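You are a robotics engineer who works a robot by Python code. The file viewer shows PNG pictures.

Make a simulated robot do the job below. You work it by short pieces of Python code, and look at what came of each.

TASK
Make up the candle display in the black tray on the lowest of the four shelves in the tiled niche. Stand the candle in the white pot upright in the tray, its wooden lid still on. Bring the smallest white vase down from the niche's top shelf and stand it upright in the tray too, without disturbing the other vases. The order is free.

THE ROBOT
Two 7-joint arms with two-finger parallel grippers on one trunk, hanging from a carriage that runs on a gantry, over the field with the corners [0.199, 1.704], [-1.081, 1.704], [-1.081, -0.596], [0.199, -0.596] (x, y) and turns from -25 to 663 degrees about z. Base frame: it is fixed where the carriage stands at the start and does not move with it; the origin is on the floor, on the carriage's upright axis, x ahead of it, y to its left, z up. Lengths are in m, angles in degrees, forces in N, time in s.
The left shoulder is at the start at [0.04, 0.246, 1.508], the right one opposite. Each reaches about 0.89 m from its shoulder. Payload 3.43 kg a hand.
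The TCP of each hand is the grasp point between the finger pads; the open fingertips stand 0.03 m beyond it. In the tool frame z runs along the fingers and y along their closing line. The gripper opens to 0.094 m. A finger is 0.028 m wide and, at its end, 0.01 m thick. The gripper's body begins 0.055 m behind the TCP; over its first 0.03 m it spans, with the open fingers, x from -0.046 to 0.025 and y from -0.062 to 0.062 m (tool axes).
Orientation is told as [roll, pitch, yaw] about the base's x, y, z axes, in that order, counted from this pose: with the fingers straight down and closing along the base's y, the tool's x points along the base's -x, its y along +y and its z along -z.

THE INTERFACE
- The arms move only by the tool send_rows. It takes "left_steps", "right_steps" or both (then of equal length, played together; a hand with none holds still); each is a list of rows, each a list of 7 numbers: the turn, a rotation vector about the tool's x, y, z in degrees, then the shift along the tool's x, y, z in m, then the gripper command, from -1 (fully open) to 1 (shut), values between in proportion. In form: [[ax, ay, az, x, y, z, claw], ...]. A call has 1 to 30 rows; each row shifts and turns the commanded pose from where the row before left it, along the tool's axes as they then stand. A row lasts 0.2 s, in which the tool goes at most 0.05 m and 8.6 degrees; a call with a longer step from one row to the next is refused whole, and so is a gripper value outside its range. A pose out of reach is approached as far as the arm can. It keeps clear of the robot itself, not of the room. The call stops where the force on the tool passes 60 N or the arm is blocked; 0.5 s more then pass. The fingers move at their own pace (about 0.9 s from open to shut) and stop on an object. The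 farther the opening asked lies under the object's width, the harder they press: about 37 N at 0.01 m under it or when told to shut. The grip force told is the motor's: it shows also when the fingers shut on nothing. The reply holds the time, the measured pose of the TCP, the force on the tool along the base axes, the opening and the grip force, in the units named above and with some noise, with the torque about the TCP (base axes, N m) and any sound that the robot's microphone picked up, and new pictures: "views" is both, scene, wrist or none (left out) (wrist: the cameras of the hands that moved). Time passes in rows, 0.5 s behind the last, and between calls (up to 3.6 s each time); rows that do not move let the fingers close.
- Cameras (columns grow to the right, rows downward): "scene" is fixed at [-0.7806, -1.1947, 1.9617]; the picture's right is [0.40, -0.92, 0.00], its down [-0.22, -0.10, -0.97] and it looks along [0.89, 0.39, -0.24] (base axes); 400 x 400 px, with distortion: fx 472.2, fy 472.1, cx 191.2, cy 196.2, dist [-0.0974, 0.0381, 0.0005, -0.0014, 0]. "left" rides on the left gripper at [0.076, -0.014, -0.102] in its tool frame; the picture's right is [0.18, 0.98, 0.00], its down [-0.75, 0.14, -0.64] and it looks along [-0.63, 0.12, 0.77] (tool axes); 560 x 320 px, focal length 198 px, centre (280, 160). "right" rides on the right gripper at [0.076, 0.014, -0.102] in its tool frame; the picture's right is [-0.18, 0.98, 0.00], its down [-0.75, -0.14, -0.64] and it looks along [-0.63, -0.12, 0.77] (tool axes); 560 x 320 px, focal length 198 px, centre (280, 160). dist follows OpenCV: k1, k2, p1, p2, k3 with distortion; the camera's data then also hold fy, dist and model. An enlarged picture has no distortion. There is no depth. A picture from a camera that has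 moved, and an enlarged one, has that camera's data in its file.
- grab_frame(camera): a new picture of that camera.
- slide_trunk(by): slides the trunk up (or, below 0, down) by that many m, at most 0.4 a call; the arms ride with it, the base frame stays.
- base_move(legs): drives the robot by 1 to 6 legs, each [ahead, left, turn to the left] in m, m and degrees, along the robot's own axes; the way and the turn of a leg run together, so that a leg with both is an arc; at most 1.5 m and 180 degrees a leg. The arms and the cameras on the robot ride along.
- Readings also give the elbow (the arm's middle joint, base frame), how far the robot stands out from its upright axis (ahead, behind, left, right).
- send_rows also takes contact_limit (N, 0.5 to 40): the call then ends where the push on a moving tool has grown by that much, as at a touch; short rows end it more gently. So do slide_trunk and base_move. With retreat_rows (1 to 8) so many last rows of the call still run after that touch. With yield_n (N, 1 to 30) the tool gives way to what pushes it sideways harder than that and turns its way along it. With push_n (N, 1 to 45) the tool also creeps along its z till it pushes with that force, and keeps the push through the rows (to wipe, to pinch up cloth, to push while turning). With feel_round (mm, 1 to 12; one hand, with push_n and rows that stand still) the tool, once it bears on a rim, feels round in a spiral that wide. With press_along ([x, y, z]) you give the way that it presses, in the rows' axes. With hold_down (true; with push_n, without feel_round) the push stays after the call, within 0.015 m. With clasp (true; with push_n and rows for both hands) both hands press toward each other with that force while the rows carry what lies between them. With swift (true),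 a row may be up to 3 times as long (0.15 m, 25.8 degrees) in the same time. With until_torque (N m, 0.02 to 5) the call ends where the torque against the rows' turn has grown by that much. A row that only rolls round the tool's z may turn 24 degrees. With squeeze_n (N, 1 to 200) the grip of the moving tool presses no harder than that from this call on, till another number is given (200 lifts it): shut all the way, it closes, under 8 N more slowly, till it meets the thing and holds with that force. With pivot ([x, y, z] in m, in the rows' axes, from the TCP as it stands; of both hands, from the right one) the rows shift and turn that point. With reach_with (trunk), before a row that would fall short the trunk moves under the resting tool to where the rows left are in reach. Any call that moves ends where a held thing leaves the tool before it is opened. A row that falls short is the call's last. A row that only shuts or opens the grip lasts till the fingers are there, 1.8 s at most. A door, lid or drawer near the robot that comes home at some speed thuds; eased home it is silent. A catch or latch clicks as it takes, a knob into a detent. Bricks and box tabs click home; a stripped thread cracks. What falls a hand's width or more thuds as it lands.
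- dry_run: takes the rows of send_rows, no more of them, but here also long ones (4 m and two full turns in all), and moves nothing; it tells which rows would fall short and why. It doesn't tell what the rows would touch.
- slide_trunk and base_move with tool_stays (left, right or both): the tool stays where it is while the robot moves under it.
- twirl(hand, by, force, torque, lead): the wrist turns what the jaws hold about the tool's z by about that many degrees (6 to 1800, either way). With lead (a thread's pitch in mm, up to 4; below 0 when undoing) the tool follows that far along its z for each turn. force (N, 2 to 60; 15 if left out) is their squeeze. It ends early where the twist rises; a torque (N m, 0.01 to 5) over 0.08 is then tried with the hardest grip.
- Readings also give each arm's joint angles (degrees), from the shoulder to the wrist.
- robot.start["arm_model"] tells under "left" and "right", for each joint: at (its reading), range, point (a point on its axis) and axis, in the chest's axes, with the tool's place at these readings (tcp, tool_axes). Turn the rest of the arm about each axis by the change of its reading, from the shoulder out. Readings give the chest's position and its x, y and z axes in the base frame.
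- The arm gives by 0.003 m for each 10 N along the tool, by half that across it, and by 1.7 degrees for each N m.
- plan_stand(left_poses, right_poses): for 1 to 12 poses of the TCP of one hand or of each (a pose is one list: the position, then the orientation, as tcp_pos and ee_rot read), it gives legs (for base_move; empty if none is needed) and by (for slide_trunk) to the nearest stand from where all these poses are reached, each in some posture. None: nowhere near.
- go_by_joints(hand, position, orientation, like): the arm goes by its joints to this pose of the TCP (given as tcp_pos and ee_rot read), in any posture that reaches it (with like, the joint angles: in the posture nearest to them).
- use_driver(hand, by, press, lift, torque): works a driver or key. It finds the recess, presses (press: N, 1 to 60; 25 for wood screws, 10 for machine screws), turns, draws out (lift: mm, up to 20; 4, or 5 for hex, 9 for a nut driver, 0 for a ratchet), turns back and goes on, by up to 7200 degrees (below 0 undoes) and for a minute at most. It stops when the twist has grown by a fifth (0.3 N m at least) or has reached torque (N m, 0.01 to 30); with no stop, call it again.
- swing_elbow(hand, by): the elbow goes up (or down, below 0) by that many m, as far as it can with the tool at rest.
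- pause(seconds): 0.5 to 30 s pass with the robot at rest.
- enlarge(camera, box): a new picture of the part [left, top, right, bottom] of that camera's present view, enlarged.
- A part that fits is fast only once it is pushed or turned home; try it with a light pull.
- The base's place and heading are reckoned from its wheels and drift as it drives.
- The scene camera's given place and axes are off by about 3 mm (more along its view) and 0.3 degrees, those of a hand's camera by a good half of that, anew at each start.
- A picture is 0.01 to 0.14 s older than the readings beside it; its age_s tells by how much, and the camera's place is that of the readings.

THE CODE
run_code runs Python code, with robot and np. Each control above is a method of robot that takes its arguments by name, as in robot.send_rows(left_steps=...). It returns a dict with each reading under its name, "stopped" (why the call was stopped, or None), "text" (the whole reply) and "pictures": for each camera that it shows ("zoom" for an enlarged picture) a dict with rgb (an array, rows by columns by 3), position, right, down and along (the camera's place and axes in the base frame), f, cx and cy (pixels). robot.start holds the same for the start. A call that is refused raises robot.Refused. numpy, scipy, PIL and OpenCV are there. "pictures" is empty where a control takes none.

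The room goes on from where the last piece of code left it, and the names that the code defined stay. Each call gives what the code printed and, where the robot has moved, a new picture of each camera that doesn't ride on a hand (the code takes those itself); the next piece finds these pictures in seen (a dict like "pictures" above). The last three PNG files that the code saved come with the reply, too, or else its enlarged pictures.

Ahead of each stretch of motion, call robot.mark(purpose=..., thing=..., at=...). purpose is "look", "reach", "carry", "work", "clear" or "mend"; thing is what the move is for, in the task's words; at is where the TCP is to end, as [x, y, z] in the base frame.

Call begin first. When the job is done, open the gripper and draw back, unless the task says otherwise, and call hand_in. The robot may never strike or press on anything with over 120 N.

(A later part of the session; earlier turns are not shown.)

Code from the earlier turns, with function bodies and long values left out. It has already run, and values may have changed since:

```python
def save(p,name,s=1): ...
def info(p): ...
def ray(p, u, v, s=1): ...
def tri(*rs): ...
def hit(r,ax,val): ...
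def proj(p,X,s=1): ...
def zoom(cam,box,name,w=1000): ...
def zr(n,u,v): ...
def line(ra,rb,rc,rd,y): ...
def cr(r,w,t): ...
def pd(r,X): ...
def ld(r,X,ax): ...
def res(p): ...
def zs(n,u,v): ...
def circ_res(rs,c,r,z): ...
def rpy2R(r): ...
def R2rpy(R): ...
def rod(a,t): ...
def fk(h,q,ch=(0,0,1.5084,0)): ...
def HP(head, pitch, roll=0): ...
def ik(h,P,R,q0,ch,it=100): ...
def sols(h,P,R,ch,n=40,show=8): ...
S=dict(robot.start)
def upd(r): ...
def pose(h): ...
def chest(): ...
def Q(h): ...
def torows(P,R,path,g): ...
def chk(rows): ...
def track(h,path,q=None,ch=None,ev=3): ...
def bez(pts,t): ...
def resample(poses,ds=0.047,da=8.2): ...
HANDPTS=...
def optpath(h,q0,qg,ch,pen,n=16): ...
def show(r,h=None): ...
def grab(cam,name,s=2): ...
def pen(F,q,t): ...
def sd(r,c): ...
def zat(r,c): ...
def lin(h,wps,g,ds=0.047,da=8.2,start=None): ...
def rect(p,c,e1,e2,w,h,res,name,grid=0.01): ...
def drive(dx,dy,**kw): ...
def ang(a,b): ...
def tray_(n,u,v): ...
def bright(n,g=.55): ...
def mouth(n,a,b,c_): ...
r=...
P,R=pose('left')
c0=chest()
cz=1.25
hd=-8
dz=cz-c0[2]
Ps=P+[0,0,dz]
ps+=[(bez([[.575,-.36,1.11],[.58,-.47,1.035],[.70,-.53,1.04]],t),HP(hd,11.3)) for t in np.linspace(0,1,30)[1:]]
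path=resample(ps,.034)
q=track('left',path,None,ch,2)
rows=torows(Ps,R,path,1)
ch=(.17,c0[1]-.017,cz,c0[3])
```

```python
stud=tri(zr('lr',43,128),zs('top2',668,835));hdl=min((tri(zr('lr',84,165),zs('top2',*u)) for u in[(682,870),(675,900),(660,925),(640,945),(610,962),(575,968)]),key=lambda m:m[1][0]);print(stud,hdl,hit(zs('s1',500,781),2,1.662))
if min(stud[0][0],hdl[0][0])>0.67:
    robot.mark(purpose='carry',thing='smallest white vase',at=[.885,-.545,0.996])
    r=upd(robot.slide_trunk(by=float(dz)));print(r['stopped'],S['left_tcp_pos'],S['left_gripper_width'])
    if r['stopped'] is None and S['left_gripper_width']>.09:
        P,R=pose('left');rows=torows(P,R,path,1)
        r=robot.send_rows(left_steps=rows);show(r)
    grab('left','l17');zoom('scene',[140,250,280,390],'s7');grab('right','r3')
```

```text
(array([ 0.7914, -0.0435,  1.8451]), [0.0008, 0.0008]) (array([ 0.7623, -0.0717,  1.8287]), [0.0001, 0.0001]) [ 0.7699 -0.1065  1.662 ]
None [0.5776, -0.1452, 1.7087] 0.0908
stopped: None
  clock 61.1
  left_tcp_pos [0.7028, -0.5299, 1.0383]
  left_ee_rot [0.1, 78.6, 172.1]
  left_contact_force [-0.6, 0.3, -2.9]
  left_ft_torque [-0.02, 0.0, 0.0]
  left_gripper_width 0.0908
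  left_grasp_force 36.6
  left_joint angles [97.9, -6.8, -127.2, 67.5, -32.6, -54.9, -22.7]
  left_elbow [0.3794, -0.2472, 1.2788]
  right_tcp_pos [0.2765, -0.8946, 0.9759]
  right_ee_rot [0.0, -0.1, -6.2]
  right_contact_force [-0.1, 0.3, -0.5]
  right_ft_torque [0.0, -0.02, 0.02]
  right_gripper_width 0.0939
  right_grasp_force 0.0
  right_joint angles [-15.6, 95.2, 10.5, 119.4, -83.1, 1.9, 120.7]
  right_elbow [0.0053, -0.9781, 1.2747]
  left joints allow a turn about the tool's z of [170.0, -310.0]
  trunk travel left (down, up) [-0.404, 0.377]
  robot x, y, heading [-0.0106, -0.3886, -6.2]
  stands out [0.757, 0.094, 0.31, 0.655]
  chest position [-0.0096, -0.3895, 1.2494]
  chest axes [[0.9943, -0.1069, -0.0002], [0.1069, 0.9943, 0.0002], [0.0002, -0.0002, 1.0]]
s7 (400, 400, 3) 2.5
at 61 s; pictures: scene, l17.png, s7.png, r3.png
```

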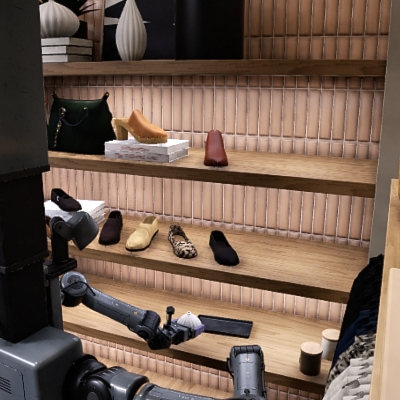

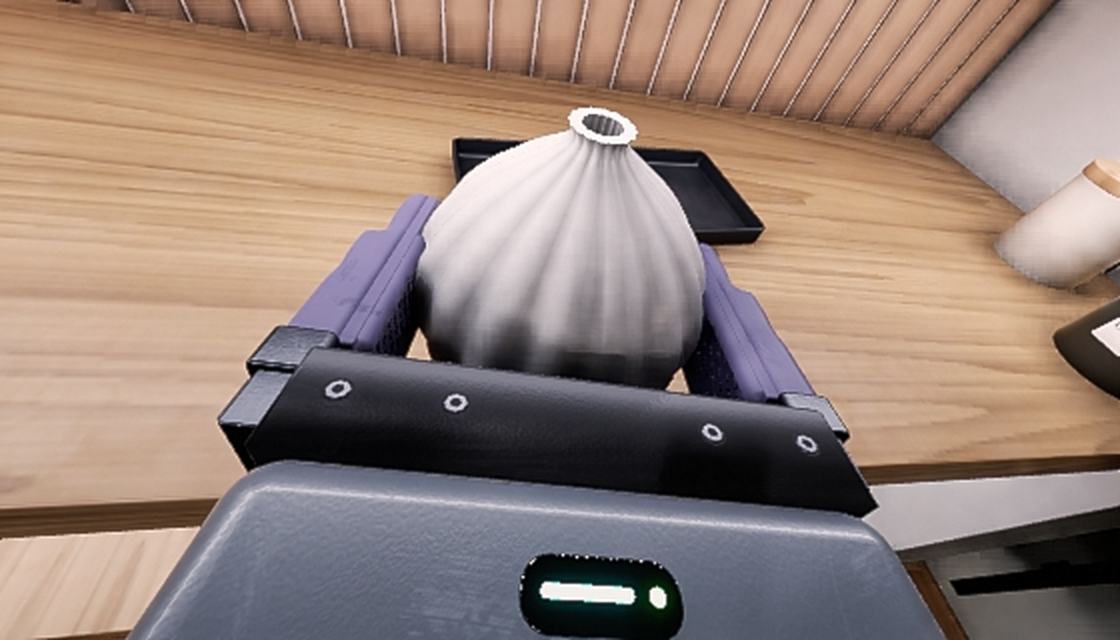

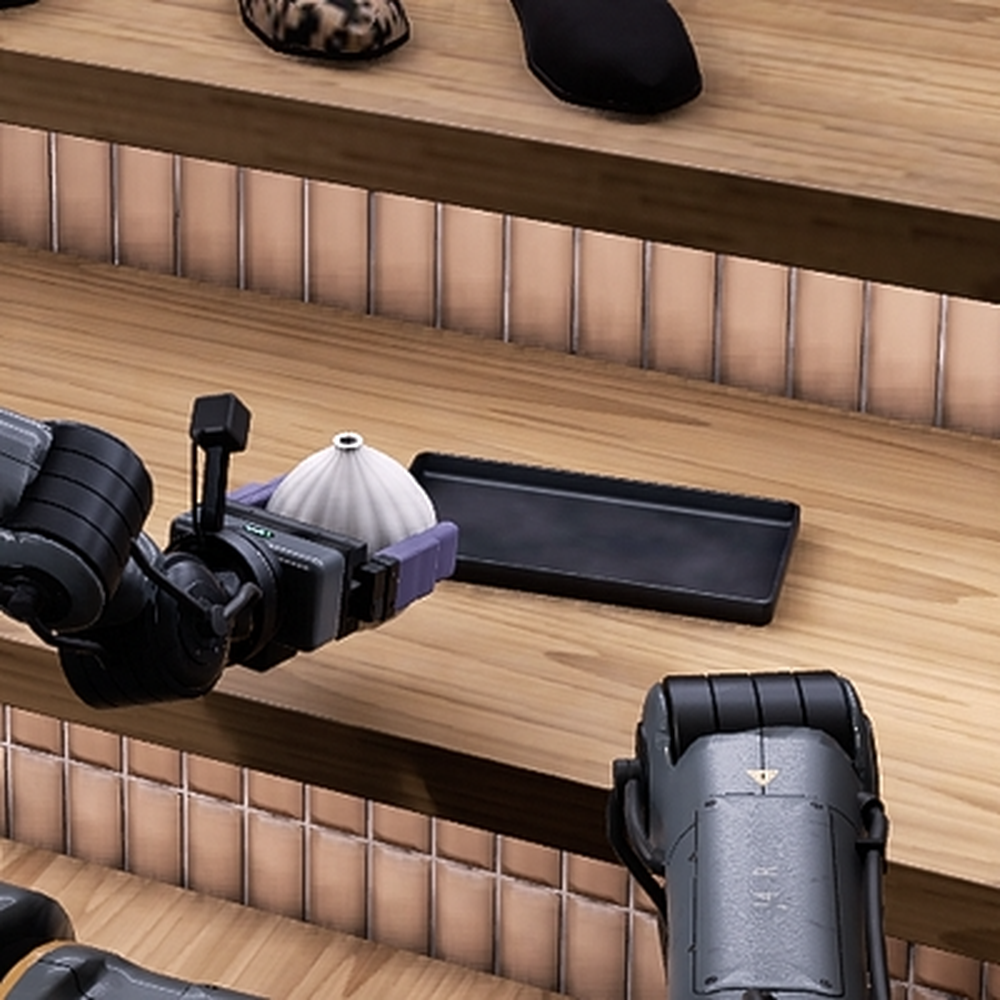

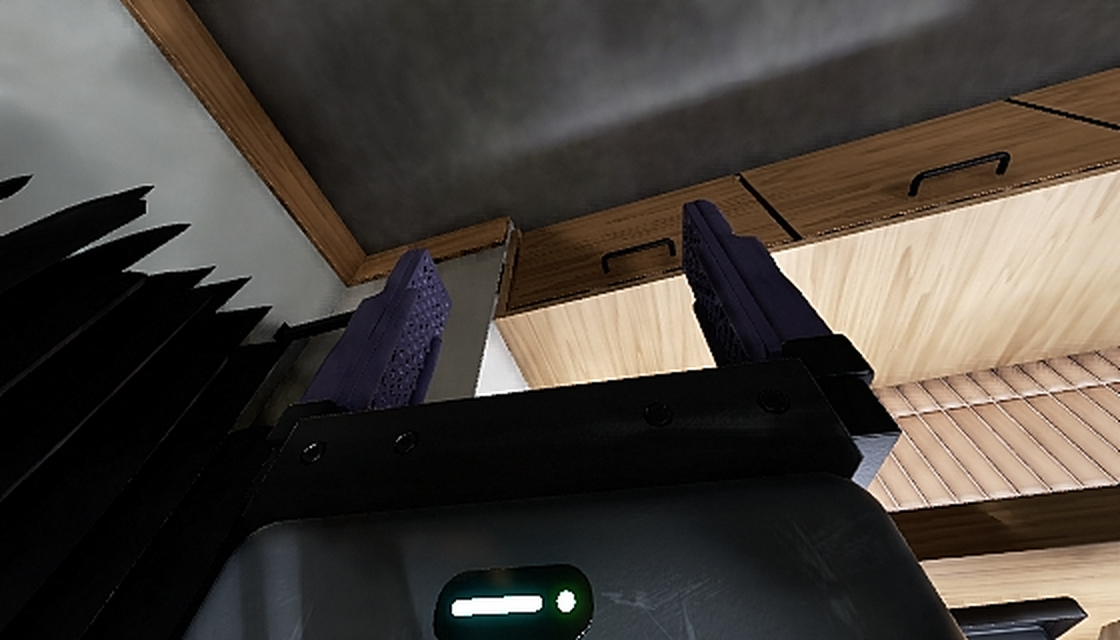

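```python
for u,v in[((453,138),(228,280)),((705,151),(851,366)),((766,228),(803,531))]:
    print(hit(zr('l17',*u),2,.962),tri(zr('l17',*u),zs('tray',*v)))
print(tri(zr('l17',453,138),zr('lt',619,115)),tri(zr('l17',766,228),zr('lt',331,506)))
mouth('l16z',(514,96),(631,123),(572,109))
print(hit(zr('l17',930,138),2,.945),hit(zr('l17',0,508),2,.945))
zoom('left',[215,55,395,135],'l17z');zoom('left',[470,60,560,210],'l17c');zoom('scene',[0,0,130,130],'top4');
```

```text
[ 0.9409 -0.4805  0.962 ] (array([ 0.9365, -0.4809,  0.964 ]), [0.0003, 0.0003])
[ 0.9748 -0.7196  0.962 ] (array([ 0.9684, -0.7158,  0.9648]), [0.0003, 0.0003])
[ 0.8592 -0.7338  0.962 ] (array([ 0.8565, -0.7317,  0.9627]), [0.0011, 0.0011])
(array([ 0.9403, -0.4813,  0.964 ]), [0.0016, 0.0016]) (array([ 0.8588, -0.7337,  0.9628]), [0.0006, 0.0006])
l16z tool [ 0.055  -0.001  -0.0012] world [ 0.585  -0.1456  2.1397]
[ 1.1415 -1.1621  0.945 ] [ 0.6736 -0.3367  0.945 ]
l17z (320, 560, 3) 1.7857142857142858
l17c (320, 560, 3) 1.7857142857142858
top4 (400, 400, 3) 2.5
at 61 s; pictures: l17z.png, l17c.png, top4.png
```

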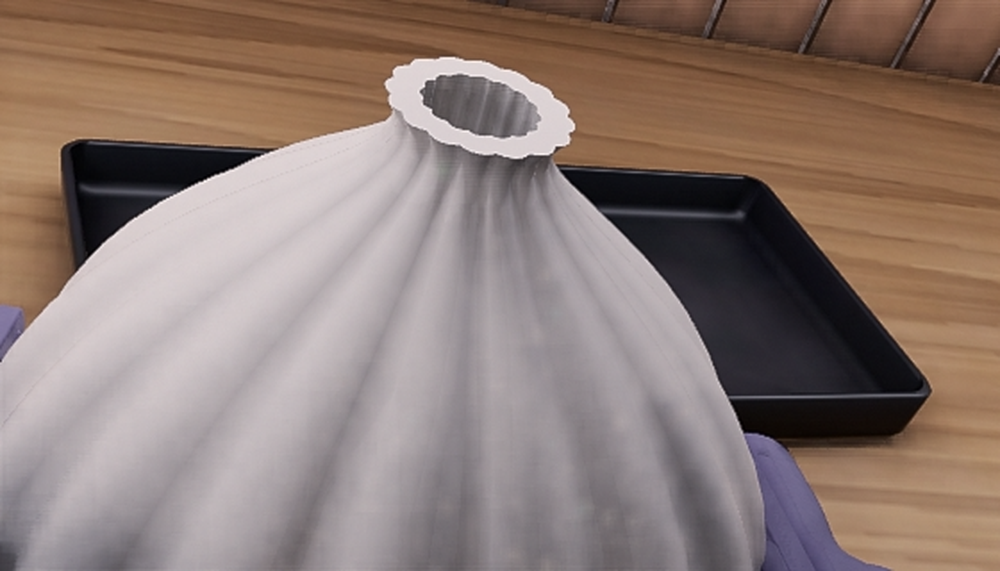

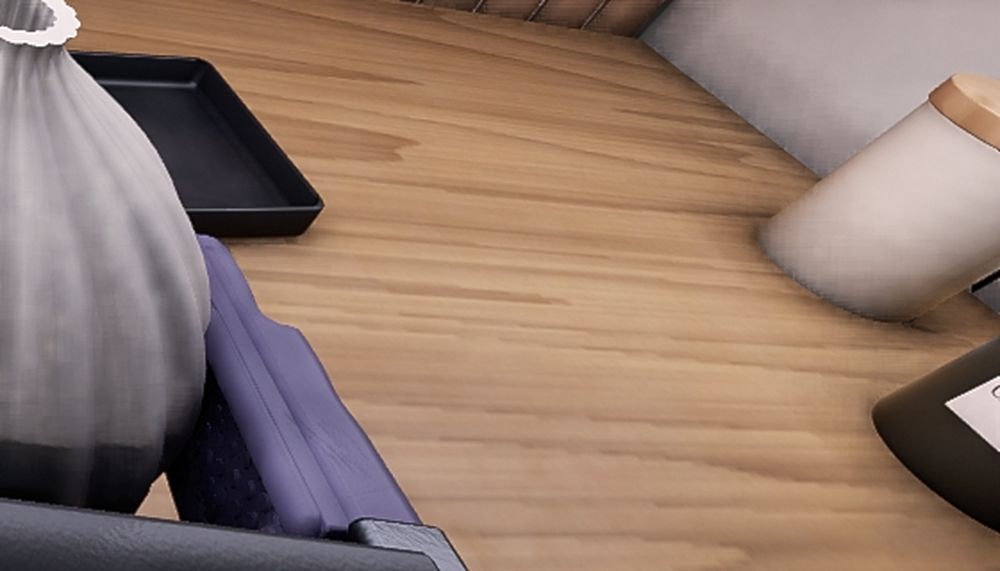

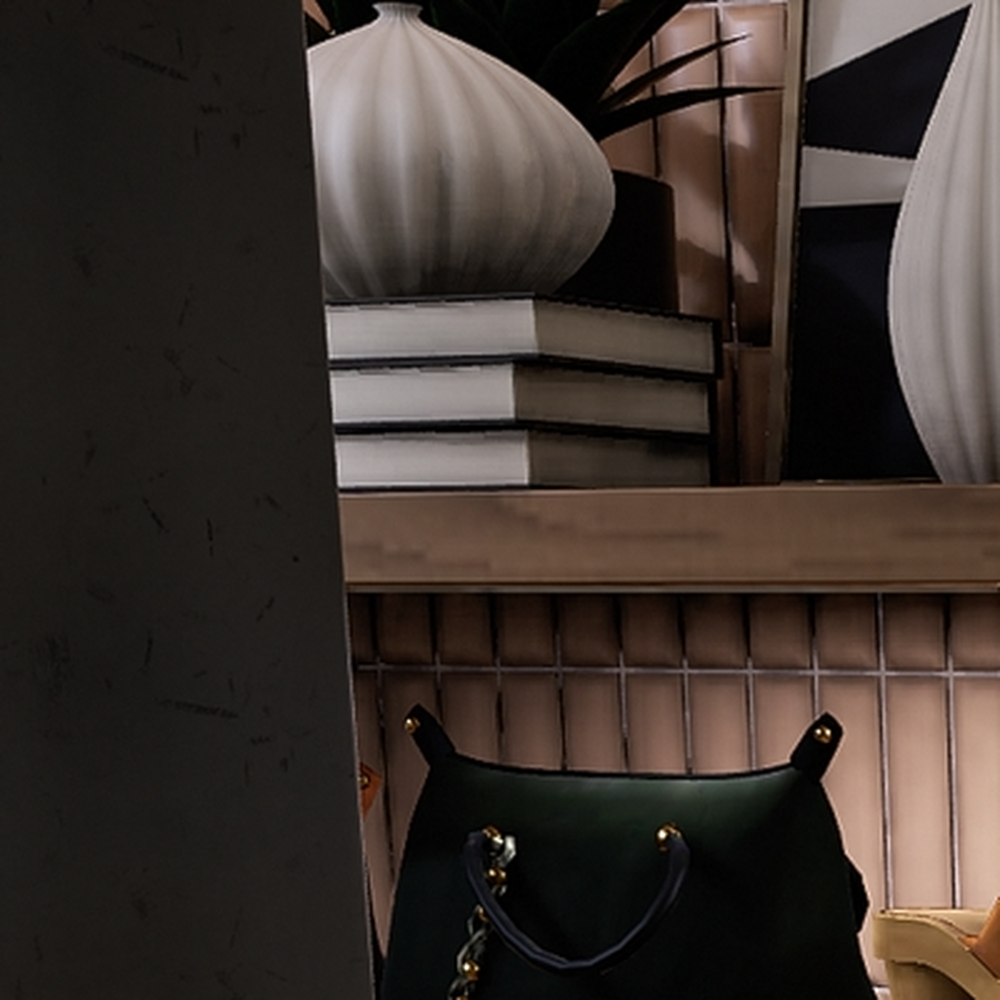

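```python
robot.mark(purpose='carry',thing='smallest white vase',at=[.875,-.547,0.997])
P,R=pose('left')
r=drive(.875-P[0],-.547-P[1]);show(r,'left')
p=grab('left','l18');print(proj(p,[[.940,-.480,.963],[.973,-.718,.963],[.857,-.734,.963]],2))
P,R=pose('left')
if r['stopped'] is None and np.linalg.norm(P[:2]-[.875,-.547])<.008:
    rows,path=lin('left',[([.875,-.547,1.008],HP(-7,11.3))],1,ds=.005)
    rows2,_=lin('left',[([.875,-.547,.990],HP(-7,11.3))],1,ds=.0018,start=path[-1])
    r=robot.send_rows(left_steps=rows+rows2,contact_limit=3.5);show(r,'left')
    grab('left','l19')
zoom('scene',[165,275,265,375],'s8');
```

```text
stopped: None
  clock 62.9
  left_tcp_pos [0.8747, -0.5474, 1.0393]
  left_ee_rot [0.3, 78.7, 172.4]
  left_contact_force [1.0, 0.0, -1.6]
  left_ft_torque [-0.03, 0.05, 0.01]
  left_gripper_width 0.0908
  left_grasp_force 36.8
  left_joint angles [97.9, -6.7, -127.2, 67.5, -32.6, -54.9, -22.8]
  left_elbow [0.5518, -0.268, 1.2749]
  trunk travel left (down, up) [-0.403, 0.378]
  robot x, y, heading [0.1616, -0.4084, -6.3]
  stands out [0.758, 0.094, 0.31, 0.655]
  chest position [0.1616, -0.407, 1.2509]
  chest axes [[0.9943, -0.1069, 0.0001], [0.1069, 0.9943, 0.0], [-0.0001, 0.0, 1.0]]
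[[396.681  294.4262]
 [759.7015 275.2967]
 [872.5887 431.3528]]
stopped: stopped in row 16 (left hand): the force on the tool changed by as much as was asked; the commanded pose now lies on the row's line, as far along as the tool got
  clock 66.6
  left_tcp_pos [0.8747, -0.5475, 0.9981]
  left_ee_rot [-0.1, 78.6, 173.2]
  left_contact_force [-0.3, 1.3, 0.2]
  left_ft_torque [0.04, 0.0, 0.01]
  left_gripper_width 0.0908
  left_grasp_force 36.9
  left_joint angles [92.1, -7.7, -128.0, 63.1, -28.0, -56.9, -26.8]
  left_elbow [0.5504, -0.272, 1.2442]
  left joints allow a turn about the tool's z of [170.0, -300.0]
  trunk travel left (down, up) [-0.403, 0.378]
  robot x, y, heading [0.162, -0.4085, -6.3]
  stands out [0.757, 0.094, 0.311, 0.655]
  chest position [0.1619, -0.4071, 1.2511]
  chest axes [[0.9943, -0.107, 0.0], [0.107, 0.9943, 0.0], [0.0, 0.0, 1.0]]
  stopped in row 16 (left hand) the force on the tool changed by as much as was asked; the commanded pose now lies on the row's line, as far along as the tool got
s8 (400, 400, 3) 2.5
at 67 s; pictures: scene, l18.png, l19.png, s8.png
```

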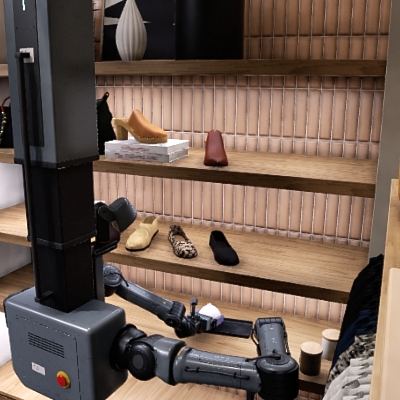

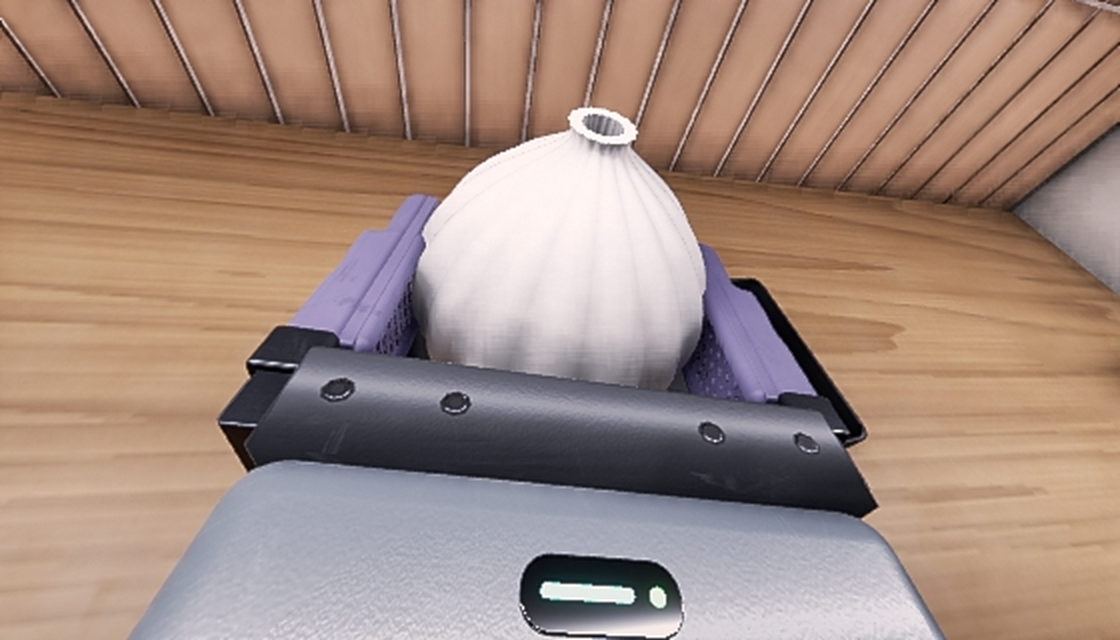

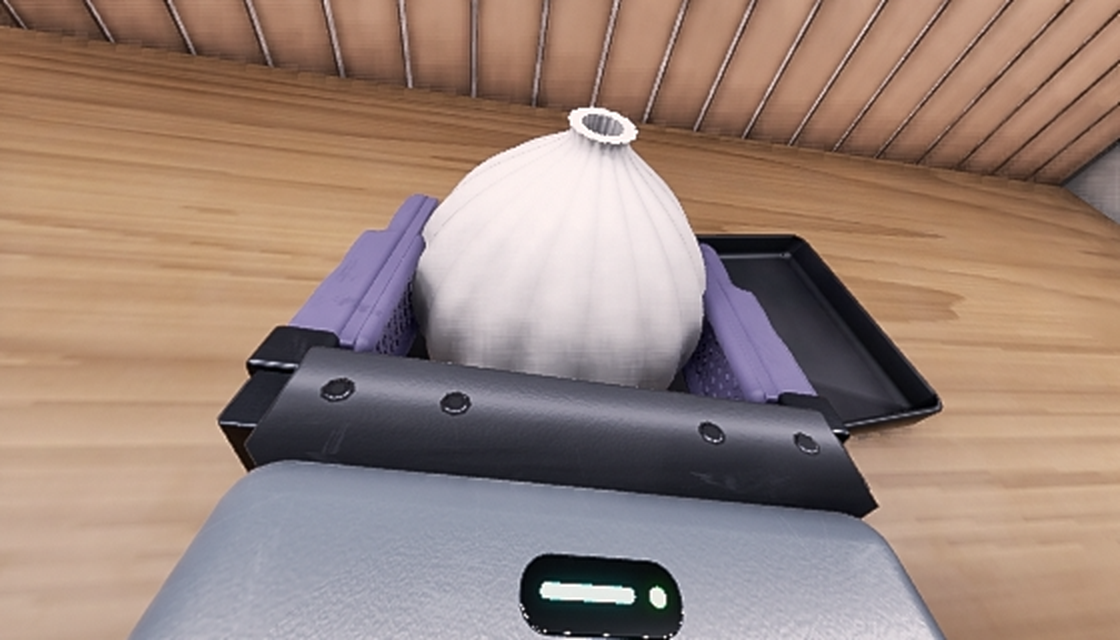

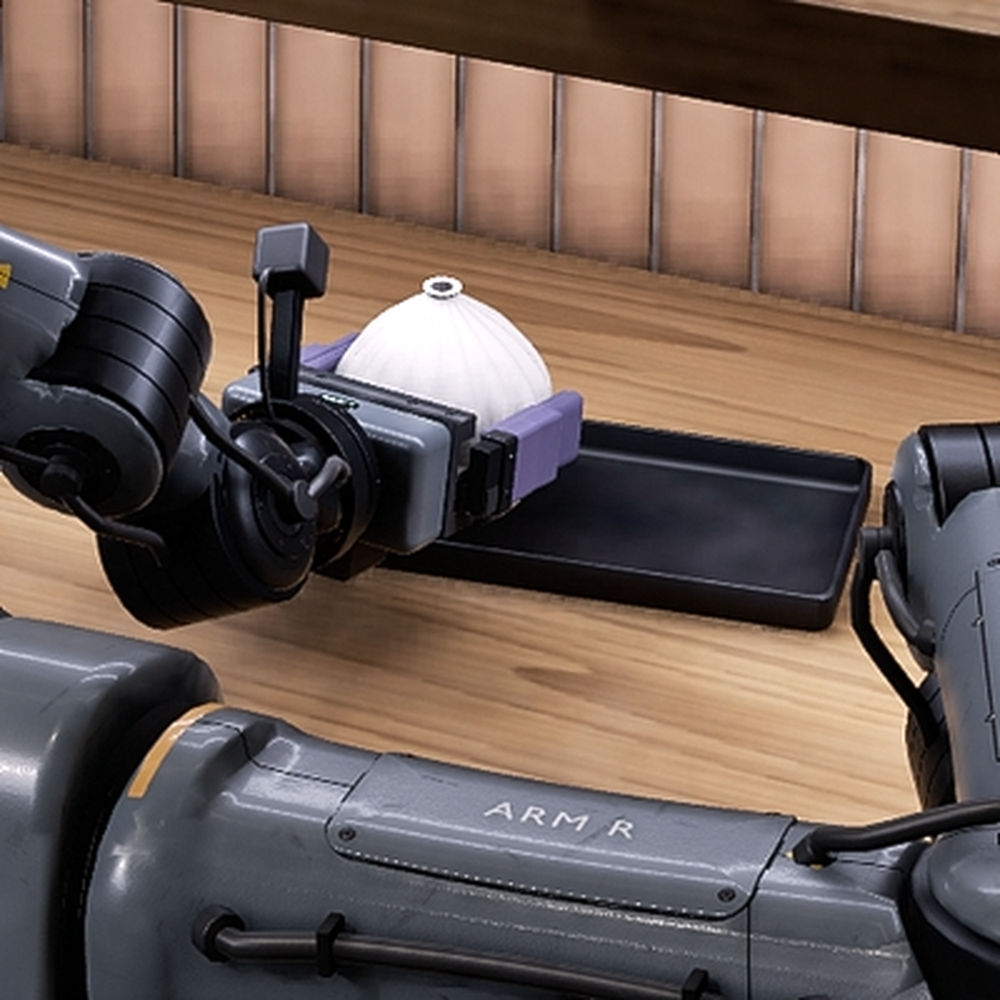

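```python
print(hit(zr('l19',801,235),2,.963),hit(zr('l19',944,408),2,.963))
robot.mark(purpose='clear',thing='smallest white vase',at=[.58,-.25,1.07])
r=robot.send_rows(left_steps=[[0,0,0,0,0,0,-1]]*4+[[0,0,0,0,0,-.002,-1]]*5);show(r,'left')
zoom('left',[190,30,370,200],'l20z');zoom('scene',[165,275,265,375],'s9');
```

```text
[ 0.9691 -0.7131  0.963 ] [ 0.8534 -0.7269  0.963 ]
stopped: None
  clock 68.9
  left_tcp_pos [0.8645, -0.5467, 0.9991]
  left_ee_rot [-0.1, 78.6, 173.3]
  left_contact_force [0.9, 0.1, -0.6]
  left_ft_torque [-0.04, -0.02, 0.01]
  left_gripper_width 0.0939
  left_grasp_force 0.1
  left_joint angles [92.6, -6.8, -126.9, 66.0, -29.4, -58.9, -26.1]
  left_elbow [0.5544, -0.2686, 1.2453]
  left joints allow a turn about the tool's z of [170.0, -300.0]
  trunk travel left (down, up) [-0.403, 0.378]
  robot x, y, heading [0.162, -0.4085, -6.3]
  stands out [0.747, 0.094, 0.31, 0.655]
  chest position [0.1619, -0.4071, 1.2511]
  chest axes [[0.9943, -0.107, 0.0], [0.107, 0.9943, 0.0], [0.0, 0.0, 1.0]]
l20z (320, 560, 3) 1.7857142857142858
s9 (400, 400, 3) 2.5
at 69 s; pictures: scene, l20z.png, s9.png
```

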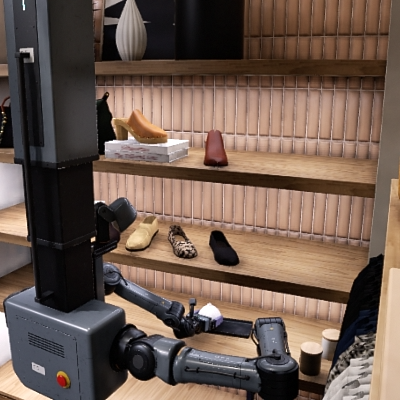

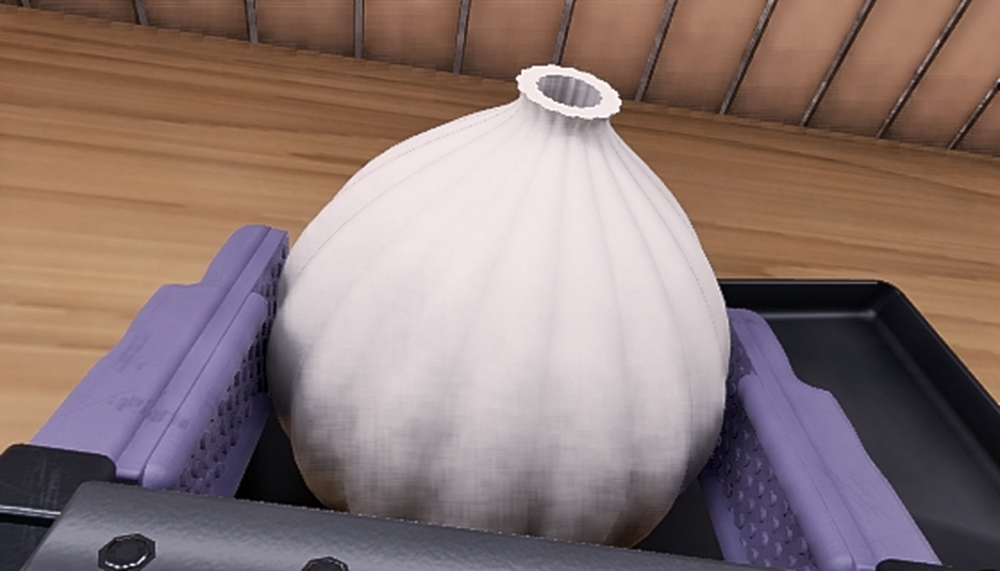

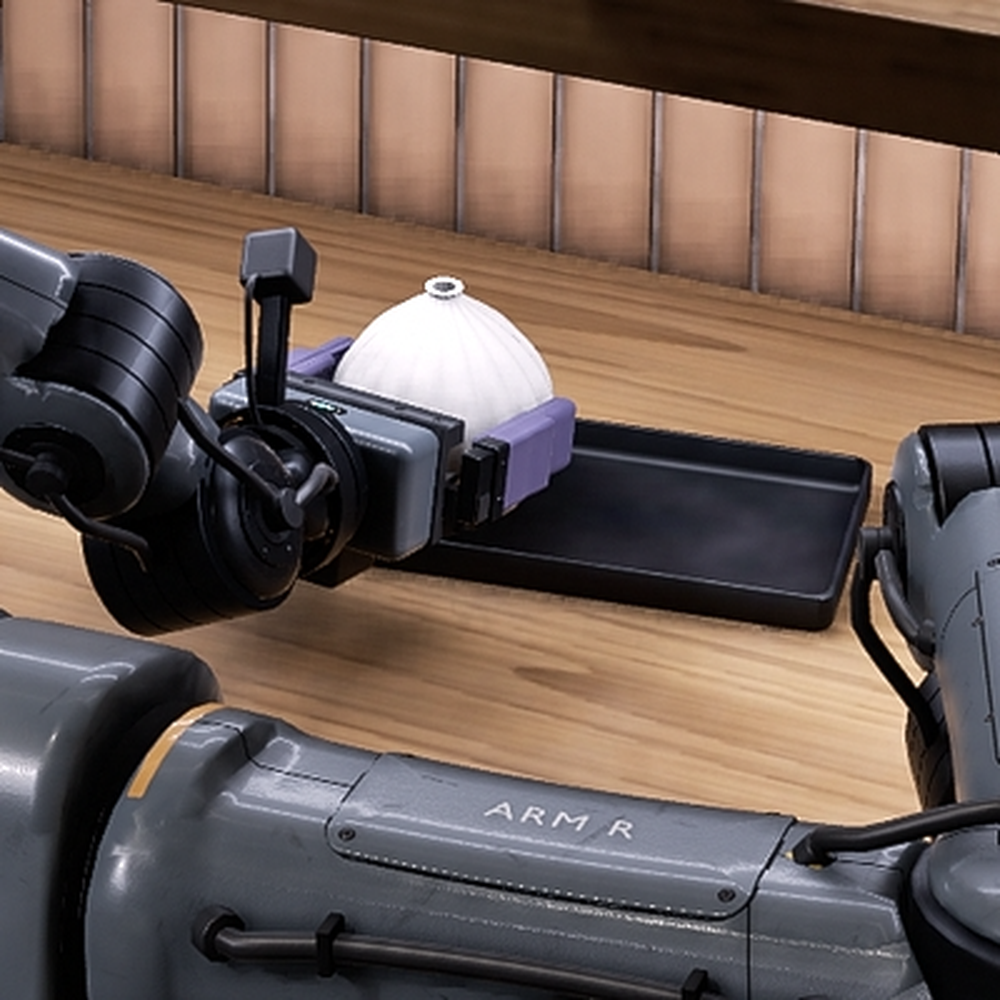

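```python
W=np.array([.865,-1.056,.995])
for ch in[(.197,-.50,1.251,8),(.197,-.50,1.251,0),(.197,-.56,1.251,-6.2),(.197,-.42,1.251,8)]:
    print(ch);Rg=HP(-84,15);sols('right',W-.008*Rg[:,2],Rg,ch,40,7)
print('tray');sols('right',[.90,-.673,1.0],HP(6,15),(.197,-.5,1.251,0),40,7);
```

```text
(0.197, -0.5, 1.251, 8)
   [  89.   25. -145.   38.  -83.  -28.   27.] elbow [ 0.6   -0.818  1.221] j5 [ 0.855 -0.806  1.095]
   [  57.   50.  -75.   62.   31. -100. -100.] elbow [ 0.51  -0.946  1.127] j5 [ 0.77  -0.883  1.03 ]
   [ 67.  42. -64.  45. -74. -94. -10.] elbow [ 0.552 -0.905  1.156] j5 [ 0.834 -0.892  1.119]
   [ 62.  45. -58.  52. -62. -98. -23.] elbow [ 0.535 -0.922  1.142] j5 [ 0.818 -0.898  1.112]
   [  56.   49.  -58.   62.  -35. -100.  -47.] elbow [ 0.513 -0.945  1.131] j5 [ 0.791 -0.898  1.093]
   [ 59.  47. -57.  57. -51. -99. -33.] elbow [ 0.525 -0.933  1.136] j5 [ 0.806 -0.899  1.106]
   [ 61.  -9.  62.  58.  48.  26. 144.] elbow [ 0.568 -0.673  1.099] j5 [ 0.819 -0.807  1.091]
   [ 89.  -5. 137.  61. -37.  31.  75.] elbow [ 0.606 -0.683  1.225] j5 [ 0.8   -0.803  1.054]
   [ 91.  -1. 145.  58. -46.  27.  67.] elbow [ 0.609 -0.701  1.233] j5 [ 0.805 -0.799  1.051]
(0.197, -0.5, 1.251, 0)
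   [  78.    8. -127.    3.  -71.  -38.   -1.] elbow [ 0.564 -0.768  1.16 ] j5 [ 0.839 -0.82   1.109]
   [ 73.  30. -76.  38. -57. -88. -25.] elbow [ 0.534 -0.888  1.166] j5 [ 0.814 -0.884  1.116]
   [ 64.  37. -72.  53. -12. -95. -66.] elbow [ 0.5   -0.928  1.135] j5 [ 0.776 -0.888  1.075]
   [ 66.  36. -71.  51. -24. -95. -55.] elbow [ 0.505 -0.924  1.14 ] j5 [ 0.783 -0.89   1.087]
   [  66.    6.  -27.    4.   72.  -39. -151.] elbow [ 0.558 -0.766  1.141] j5 [ 0.814 -0.799  1.02 ]
   [ 66.  -2.  40.  26.  68.  21. 170.] elbow [ 0.557 -0.753  1.135] j5 [ 0.834 -0.803  1.092]
   [ 85.  -7. 141.  43. -48.  35.  63.] elbow [ 0.572 -0.725  1.197] j5 [ 0.798 -0.803  1.043]
(0.197, -0.56, 1.251, -6.2)
   [ 78.  -0. -96.   3. -56. -68. -22.] elbow [ 0.542 -0.811  1.177] j5 [ 0.817 -0.858  1.119]
   [ 78.   0. -96.   3. -57. -69. -22.] elbow [ 0.542 -0.814  1.177] j5 [ 0.817 -0.859  1.119]
   [  65.   13.  -81.   30.   48.  -90. -118.] elbow [ 0.511 -0.888  1.112] j5 [ 0.776 -0.864  1.01 ]
   [  66.   -2.  -62.    3.   57.  -69. -129.] elbow [ 0.528 -0.803  1.13 ] j5 [ 0.784 -0.833  1.01 ]
   [ 74. -12.  70.  20.  56.  51. 157.] elbow [ 0.54  -0.802  1.169] j5 [ 0.818 -0.836  1.113]
   [ 74. -11.  70.  19.  57.  52. 157.] elbow [ 0.541 -0.806  1.17 ] j5 [ 0.818 -0.836  1.113]
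   [ 69.  -7. 125.   6. -58.  60.  51.] elbow [ 0.521 -0.828  1.114] j5 [ 0.788 -0.823  1.014]
   [ 78. -15. 131.  29. -49.  50.  61.] elbow [ 0.537 -0.777  1.161] j5 [ 0.787 -0.815  1.031]
(0.197, -0.42, 1.251, 8)
   [  87.   30. -147.   30.  -72.  -26.   17.] elbow [ 0.59  -0.768  1.208] j5 [ 0.849 -0.806  1.096]
   [ 74.  47. -85.  41. -60. -76. -18.] elbow [ 0.545 -0.849  1.184] j5 [ 0.822 -0.869  1.121]
   [ 63.  52. -69.  52. -37. -86. -43.] elbow [ 0.514 -0.877  1.158] j5 [ 0.793 -0.881  1.103]
   [ 53.  53. -64.  57.  16. -89. -91.] elbow [ 0.494 -0.883  1.127] j5 [ 0.767 -0.872  1.046]
   [  52.   25.  -16.   30.   72.  -41. -163.] elbow [ 0.549 -0.755  1.082] j5 [ 0.823 -0.798  1.015]
   [  53.   21.   -3.   30.   72.  -28. -170.] elbow [ 0.556 -0.74   1.085] j5 [ 0.831 -0.791  1.029]
   [ 59.   6.  51.  45.  55.  16. 155.] elbow [ 0.573 -0.674  1.096] j5 [ 0.829 -0.8    1.085]
   [ 78.  -2. 105.  57.  -0.  33. 103.] elbow [ 0.6   -0.629  1.17 ] j5 [ 0.797 -0.81   1.072]
   [ 89.   9. 146.  49. -45.  23.  62.] elbow [ 0.608 -0.683  1.217] j5 [ 0.811 -0.796  1.051]
tray
   [  90.   38. -124.   94.   13.  -48.  -76.] elbow [ 0.521 -0.932  1.234] j5 [ 0.677 -0.753  1.076]
   [  75.   42. -104.   94.   14.  -46.  -92.] elbow [ 0.499 -0.95   1.175] j5 [ 0.67  -0.753  1.061]
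   [  52.   40.  -72.   94.   13.  -43. -115.] elbow [ 0.461 -0.943  1.088] j5 [ 0.661 -0.746  1.042]
   [  25.   19.  -28.   94.    7.  -39. -154.] elbow [ 0.398 -0.843  0.968] j5 [ 0.65  -0.721  1.023]
   [ 18.  -9.  -0.  94.  -1. -38. 172.] elbow [ 0.371 -0.695  0.942] j5 [ 0.645 -0.693  1.02 ]
   [ 19. -16.   7.  94.  -3. -38. 164.] elbow [ 0.37  -0.658  0.951] j5 [ 0.645 -0.686  1.021]
   [ 20. -23.  13.  94.  -5. -38. 155.] elbow [ 0.372 -0.623  0.964] j5 [ 0.645 -0.68   1.023]
   [ 20. -23.  14.  94.  -5. -38. 155.] elbow [ 0.372 -0.622  0.965] j5 [ 0.645 -0.679  1.023]
   [ 20. -23.  14.  94.  -5. -38. 155.] elbow [ 0.372 -0.621  0.965] j5 [ 0.645 -0.679  1.023]
at 69 s; pictures: none, as the robot has not moved
```

```python
def sdbox(X,lo,hi):
    d=np.maximum(np.array(lo)-X,X-np.array(hi));return np.linalg.norm(np.maximum(d,0),axis=1)+np.minimum(d.max(1),0)
def sdcyl(X,c,r,z0,z1_):
    d=np.c_[np.linalg.norm(X[:,:2]-c,axis=1)-r,np.maximum(z0-X[:,2],X[:,2]-z1_)];return np.linalg.norm(np.maximum(d,0),axis=1)+np.minimum(d.max(1),0)
DK=np.array([.741,-.997]);WH=np.array([.865,-1.056]);VS=np.array([.886,-.549])
OB=dict(s1=lambda X:sdbox(X,[.67,-1.2,.9],[1.2,.7,.946]),s2=lambda X:sdbox(X,[.67,-1.2,1.258],[1.2,.7,1.305]),wall=lambda X:sdbox(X,[.65,-2,0],[1.3,-1.155,3]),cloth=lambda X:sdbox(X,[-1,-2,.5],[.56,-1.09,1.55]),dark=lambda X:sdcyl(X,DK,.04,.9,1.037),white=lambda X:sdcyl(X,WH,.04,.9,1.037),vase=lambda X:sdcyl(X,VS,.0485,.9,1.04),cab=lambda X:sdbox(X,[.62,-1.2,0],[1.2,.7,.52]),tray=lambda X:sdbox(X,[.825,-.73,.9],[.975,-.48,.964]))
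HS=[[x,y,z,0] for x in(-.015,.015) for y in(-.058,.058) for z in(.03,0,-.03)]+[[x,y,z,0] for x in(-.025,.025) for y in(-.062,-.03,0,.03,.062) for z in(-.055,-.075,-.095,-.115)]+[[-.046,y,z,0] for y in(-.025,.025) for z in(-.055,-.105)]+[[.085,0,-.11,.035],[0,0,-.135,.04],[0,0,-.19,.052]]
HS=np.array(HS)
def spheres(F):
    p=F[2];X=[F[0]+HS[:,:3]@F[1].T,[p[4]],[p[3]+(p[4]-p[3])*t for t in(.25,.5,.75)],[p[3]]]
    return np.vstack(X),np.r_[HS[:,3],.06,.05,.05,.05,.075]
def clear(F,skip=()):
    X,r_=spheres(F);return {k:float((f(X)-r_).min()) for k,f in OB.items() if k not in skip}
def pclear(h,path,q=None,ch=None,skip=()):
    q=Q(h) if q is None else q;ch=chest() if ch is None else ch;m={}
    for i,(p,r_) in enumerate(path):
        q,e=ik(h,p,r_,q,ch)
        for k,v in clear(fk(h,q,ch),skip).items():
            if v<m.get(k,(9,))[0]:m[k]=(round(v,3),i)
    print(h,{k:v for k,v in m.items() if v[0]<.12});return q
ch=chest();q0=Q('right');PR,RR=pose('right')
Pg=np.array([.77,-.87,1.07]);Rg=HP(-58,15)
qg,e=ik('right',Pg,Rg,[70,30,-75,55,-45,-85,-30],ch);print(qg,e)
def pen(F,q,t):
    c_=clear(F);return np.r_[[max(0,(.05 if k!='cloth' else .015)-v)*10 for k,v in c_.items()],max(0,-95-q[5])*.03]
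c,ps=optpath('right',q0,qg,ch,pen)
ps[0]=(PR,RR);pathR=resample(ps,.04,7.5);track('right',pathR);pclear('right',pathR)
PL,RL=pose('left')
pathL=[(PL-RL[:,2]*s_,RL) for s_ in(.005,.012,.022,.036,.055)]
n=len(pathR)-5
pathL+=[(bez([pathL[4][0],[.62,-.51,1.05],[.58,-.12,1.0]],t),HP(-7+0*t,11.3+25*t)) for t in np.linspace(0,1,n+1)[1:]]
track('left',pathL);pclear('left',pathL)
rowsL=torows(PL,RL,pathL,-1);rowsR=torows(PR,RR,pathR,-1);chk(rowsL);chk(rowsR);print(robot.dry_run(left_steps=rowsL,right_steps=rowsR)['text'])
```

```text
[ 61.294   41.7153 -57.7977  88.5123 -64.7937 -97.8124 -35.3091] 2.198194880140027e-05
0 [ 0.459 -0.922  0.978] [-15.  96.  10. 119. -82.  -2. 115.] 0.0001 el [ 0.179 -0.995  1.281] j5 [ 0.448 -0.907  1.245]
3 [ 0.48  -0.946  0.981] [-12.  93.   8. 121. -82. -16.  97.] 0.0 el [ 0.173 -0.996  1.264] j5 [ 0.442 -0.904  1.24 ]
6 [ 0.5   -0.955  0.984] [-11.  88.   8. 124. -81. -31.  79.] 0.0001 el [ 0.168 -0.996  1.237] j5 [ 0.434 -0.895  1.228]
9 [ 0.526 -0.95   0.99 ] [-21.  99.   7. 127. -65. -41.  65.] 0.0001 el [ 0.188 -0.994  1.291] j5 [ 0.432 -0.87   1.212]
12 [ 0.563 -0.932  1.003] [-38. 113.  15. 128. -55. -52.  57.] 0.0 el [ 0.253 -0.974  1.344] j5 [ 0.452 -0.832  1.198]
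15 [ 0.619 -0.902  1.023] [-53. 134.  25. 123. -66. -57.  65.] 0.0001 el [ 0.361 -0.913  1.375] j5 [ 0.509 -0.76   1.184]
18 [ 0.695 -0.869  1.044] [-65. 147.  39. 108. -83. -54.  58.] 0.0 el [ 0.433 -0.853  1.353] j5 [ 0.587 -0.692  1.175]
21 [ 0.77 -0.87  1.07] [-66. 147.  47.  95. -84. -51.  27.] 0.0481 el [ 0.436 -0.851  1.352] j5 [ 0.641 -0.703  1.221]
right {'s1': (0.048, 17), 's2': (-0.013, 21), 'cloth': (0.019, 7), 'dark': (0.041, 21)}
0 [ 0.86  -0.546  1.   ] [  92.   -7. -126.   67.  -30.  -60.  -26.] 0.0 el [ 0.553 -0.266  1.246] j5 [ 0.652 -0.493  1.105]
3 [ 0.829 -0.543  1.006] [  93.   -4. -122.   75.  -35.  -66.  -24.] 0.0 el [ 0.557 -0.251  1.251] j5 [ 0.629 -0.491  1.114]
6 [ 0.768 -0.528  1.018] [  89.    4. -110.   89.  -49.  -76.  -22.] 0.0 el [ 0.565 -0.211  1.234] j5 [ 0.587 -0.478  1.138]
9 [ 0.712 -0.491  1.026] [ 73.  13. -88. 103. -68. -88. -25.] 0.0 el [ 0.553 -0.155  1.152] j5 [ 0.557 -0.44   1.155]
12 [ 0.665 -0.432  1.028] [ 49.  21. -63. 119. -74. -97. -42.] 0.0 el [ 0.492 -0.1    1.047] j5 [ 0.528 -0.363  1.151]
15 [ 0.627 -0.351  1.024] [ 30.  31. -45. 135. -69. -94. -59.] 0.0 el [ 0.416 -0.032  1.001] j5 [ 0.49  -0.266  1.145]
18 [ 0.599 -0.246  1.015] [ 25.  47. -34. 144. -84. -78. -42.] 0.0118 el [0.377 0.056 1.042] j5 [ 0.47  -0.182  1.166]
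21 [ 0.58 -0.12  1.  ] [ -12.   12.   36.  144.  -84.  -51. -105.] 0.0172 el [ 0.197 -0.073  0.925] j5 [ 0.401 -0.029  1.119]
left {'s1': (0.02, 0), 's2': (0.033, 6), 'vase': (0.009, 0), 'tray': (0.015, 0)}
22 rows; max turn 1.47 max shift 0.0453
22 rows; max turn 7.24 max shift 0.029
left hand would fall short: row 19, 20, 21, 22 (row 19: joint 4 at its end (1 is at the shoulder); short by 0.033 m and 1.0 degrees; the last pose is in reach with the trunk moved by 0.05 m; with reach_with the robot looks for a place from which the rows are in reach)
at 69 s; pictures: scene
```

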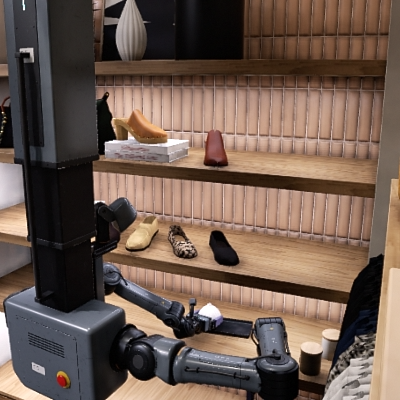

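```python
def jclear(h,q0,qg,ch):
    m={}
    for t in np.linspace(0,1,21):
        F=fk(h,q0+(qg-q0)*t,ch)
        for k,v in clear(F).items():
            if v<m.get(k,(9,))[0]:m[k]=(round(v,3),round(float(t),2))
    print({k:v for k,v in m.items() if v[0]<.12},[fk(h,q0+(qg-q0)*t,ch)[0].round(2) for t in(.25,.5,.75)])
for Pg,hd,pt in[([.77,-.87,1.07],-58,15),([.77,-.85,1.09],-50,15),([.72,-.82,1.08],-45,15),([.75,-.80,1.09],-40,15),([.66,-.82,1.08],-50,15)]:
  for j3 in(-60,-85):
    qg,e=ik('right',np.array(Pg),HP(hd,pt),[5-j3,45,j3,90,-45,-85,-35],ch);print(Pg,hd,qg.round(),round(e,4));jclear('right',q0,qg,ch)
pathL=[(PL-RL[:,2]*s_,RL) for s_ in(.005,.012,.022,.036,.055)]
pathL+=[(bez([pathL[4][0],[.66,-.52,1.04],[.60,-.34,1.01]],t),HP(-7-13*t,11.3-3*t)) for t in np.linspace(0,1,10)[1:]]
track('left',pathL);pclear('left',pathL)
rowsL=torows(PL,RL,pathL,-1);chk(rowsL);print(robot.dry_run(left_steps=rowsL)['text'])
```

```text
[0.77, -0.87, 1.07] -58 [ 62.  44. -60.  91. -55. -97. -43.] 0.0001
{'s1': (-0.013, 0.8), 's2': (0.032, 1.0), 'cloth': (0.019, 0.1), 'dark': (-0.013, 0.7), 'white': (0.108, 0.75), 'tray': (0.117, 1.0)} [array([ 0.52, -0.96,  0.94]), array([ 0.61, -0.97,  0.93]), array([ 0.7 , -0.93,  0.97])]
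[0.77, -0.87, 1.07] -58 [ 62.  44. -60.  90. -56. -97. -42.] 0.0
{'s1': (-0.012, 0.8), 's2': (0.031, 1.0), 'cloth': (0.019, 0.1), 'dark': (-0.013, 0.7), 'white': (0.108, 0.8), 'tray': (0.117, 1.0)} [array([ 0.52, -0.96,  0.94]), array([ 0.61, -0.97,  0.93]), array([ 0.7 , -0.93,  0.97])]
[0.77, -0.85, 1.09] -50 [ 64.  47. -63.  97. -55. -92. -45.] 0.0001
{'s1': (-0.002, 0.75), 's2': (0.022, 1.0), 'cloth': (0.019, 0.15), 'dark': (0.004, 0.65)} [array([ 0.52, -0.95,  0.95]), array([ 0.61, -0.95,  0.94]), array([ 0.7 , -0.91,  0.99])]
[0.77, -0.85, 1.09] -50 [ 64.  47. -62.  97. -58. -92. -42.] 0.0001
{'s1': (0.001, 0.75), 's2': (0.019, 1.0), 'cloth': (0.019, 0.15), 'dark': (0.004, 0.65)} [array([ 0.52, -0.95,  0.95]), array([ 0.6 , -0.95,  0.94]), array([ 0.7 , -0.91,  0.99])]
[0.72, -0.82, 1.08] -45 [ 53.  50. -53. 111. -57. -96. -46.] 0.0
{'s1': (0.018, 0.8), 's2': (0.033, 1.0), 'cloth': (0.019, 0.15), 'dark': (0.041, 0.65)} [array([ 0.51, -0.94,  0.95]), array([ 0.59, -0.93,  0.95]), array([ 0.67, -0.89,  0.99])]
[0.72, -0.82, 1.08] -45 [ 53.  50. -54. 111. -55. -96. -47.] 0.0
{'s1': (0.017, 0.8), 's2': (0.033, 1.0), 'cloth': (0.019, 0.15), 'dark': (0.041, 0.6)} [array([ 0.51, -0.94,  0.95]), array([ 0.59, -0.93,  0.95]), array([ 0.67, -0.89,  1.  ])]
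[0.75, -0.8, 1.09] -40 [ 64.  49. -65. 107. -56. -89. -44.] 0.0
{'s1': (0.007, 0.75), 's2': (0.022, 1.0), 'cloth': (0.019, 0.15), 'dark': (0.042, 0.6), 'tray': (0.106, 0.9)} [array([ 0.51, -0.93,  0.95]), array([ 0.6 , -0.92,  0.95]), array([ 0.69, -0.87,  0.99])]
[0.75, -0.8, 1.09] -40 [ 64.  49. -65. 107. -58. -89. -42.] 0.0
{'s1': (0.008, 0.8), 's2': (0.022, 1.0), 'cloth': (0.019, 0.15), 'dark': (0.042, 0.6), 'tray': (0.106, 0.9)} [array([ 0.51, -0.94,  0.95]), array([ 0.6 , -0.92,  0.95]), array([ 0.69, -0.87,  0.99])]
[0.66, -0.82, 1.08] -50 [  34.   47.  -34.  121.  -57. -107.  -54.] 0.0
{'s1': (0.039, 0.5), 's2': (0.058, 1.0), 'cloth': (0.019, 0.15), 'dark': (0.062, 0.6)} [array([ 0.51, -0.93,  0.95]), array([ 0.58, -0.92,  0.96]), array([ 0.64, -0.88,  1.01])]
[0.66, -0.82, 1.08] -50 [  37.   51.  -40.  122.  -48. -106.  -58.] 0.0
{'s1': (0.041, 0.5), 's2': (0.058, 1.0), 'cloth': (0.019, 0.15), 'dark': (0.06, 0.6)} [array([ 0.52, -0.93,  0.96]), array([ 0.59, -0.92,  0.97]), array([ 0.64, -0.88,  1.01])]
0 [ 0.86  -0.546  1.   ] [  92.   -7. -126.   67.  -30.  -60.  -26.] 0.0 el [ 0.553 -0.266  1.246] j5 [ 0.652 -0.493  1.105]
3 [ 0.829 -0.543  1.006] [  93.   -4. -122.   75.  -35.  -66.  -24.] 0.0 el [ 0.557 -0.251  1.251] j5 [ 0.629 -0.491  1.114]
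6 [ 0.748 -0.524  1.02 ] [  91.    4. -115.   95.  -46.  -79.  -20.] 0.0 el [ 0.566 -0.206  1.246] j5 [ 0.568 -0.465  1.129]
9 [ 0.671 -0.468  1.025] [  88.   16. -112.  116.  -51.  -92.  -19.] 0.0 el [ 0.566 -0.14   1.228] j5 [ 0.51  -0.401  1.129]
12 [ 0.614 -0.378  1.016] [  95.   23. -127.  133.  -55. -100.   -5.] 0.0 el [ 0.56  -0.094  1.261] j5 [ 0.463 -0.319  1.118]
13 [ 0.6  -0.34  1.01] [  98.   23. -135.  137.  -58. -105.    4.] 0.0 el [ 0.558 -0.087  1.276] j5 [ 0.45  -0.291  1.109]
left {'s1': (0.02, 0), 's2': (0.029, 7), 'vase': (0.009, 0), 'tray': (0.015, 0)}
14 rows; max turn 1.89 max shift 0.0411
left hand would fall short: row 14 (row 14: the arm would meet the robot's body; short by 0.031 m and 1.0 degrees; another posture of the arm reaches the last pose; with reach_with the robot looks for a place from which the rows are in reach)
at 69 s; pictures: scene
```

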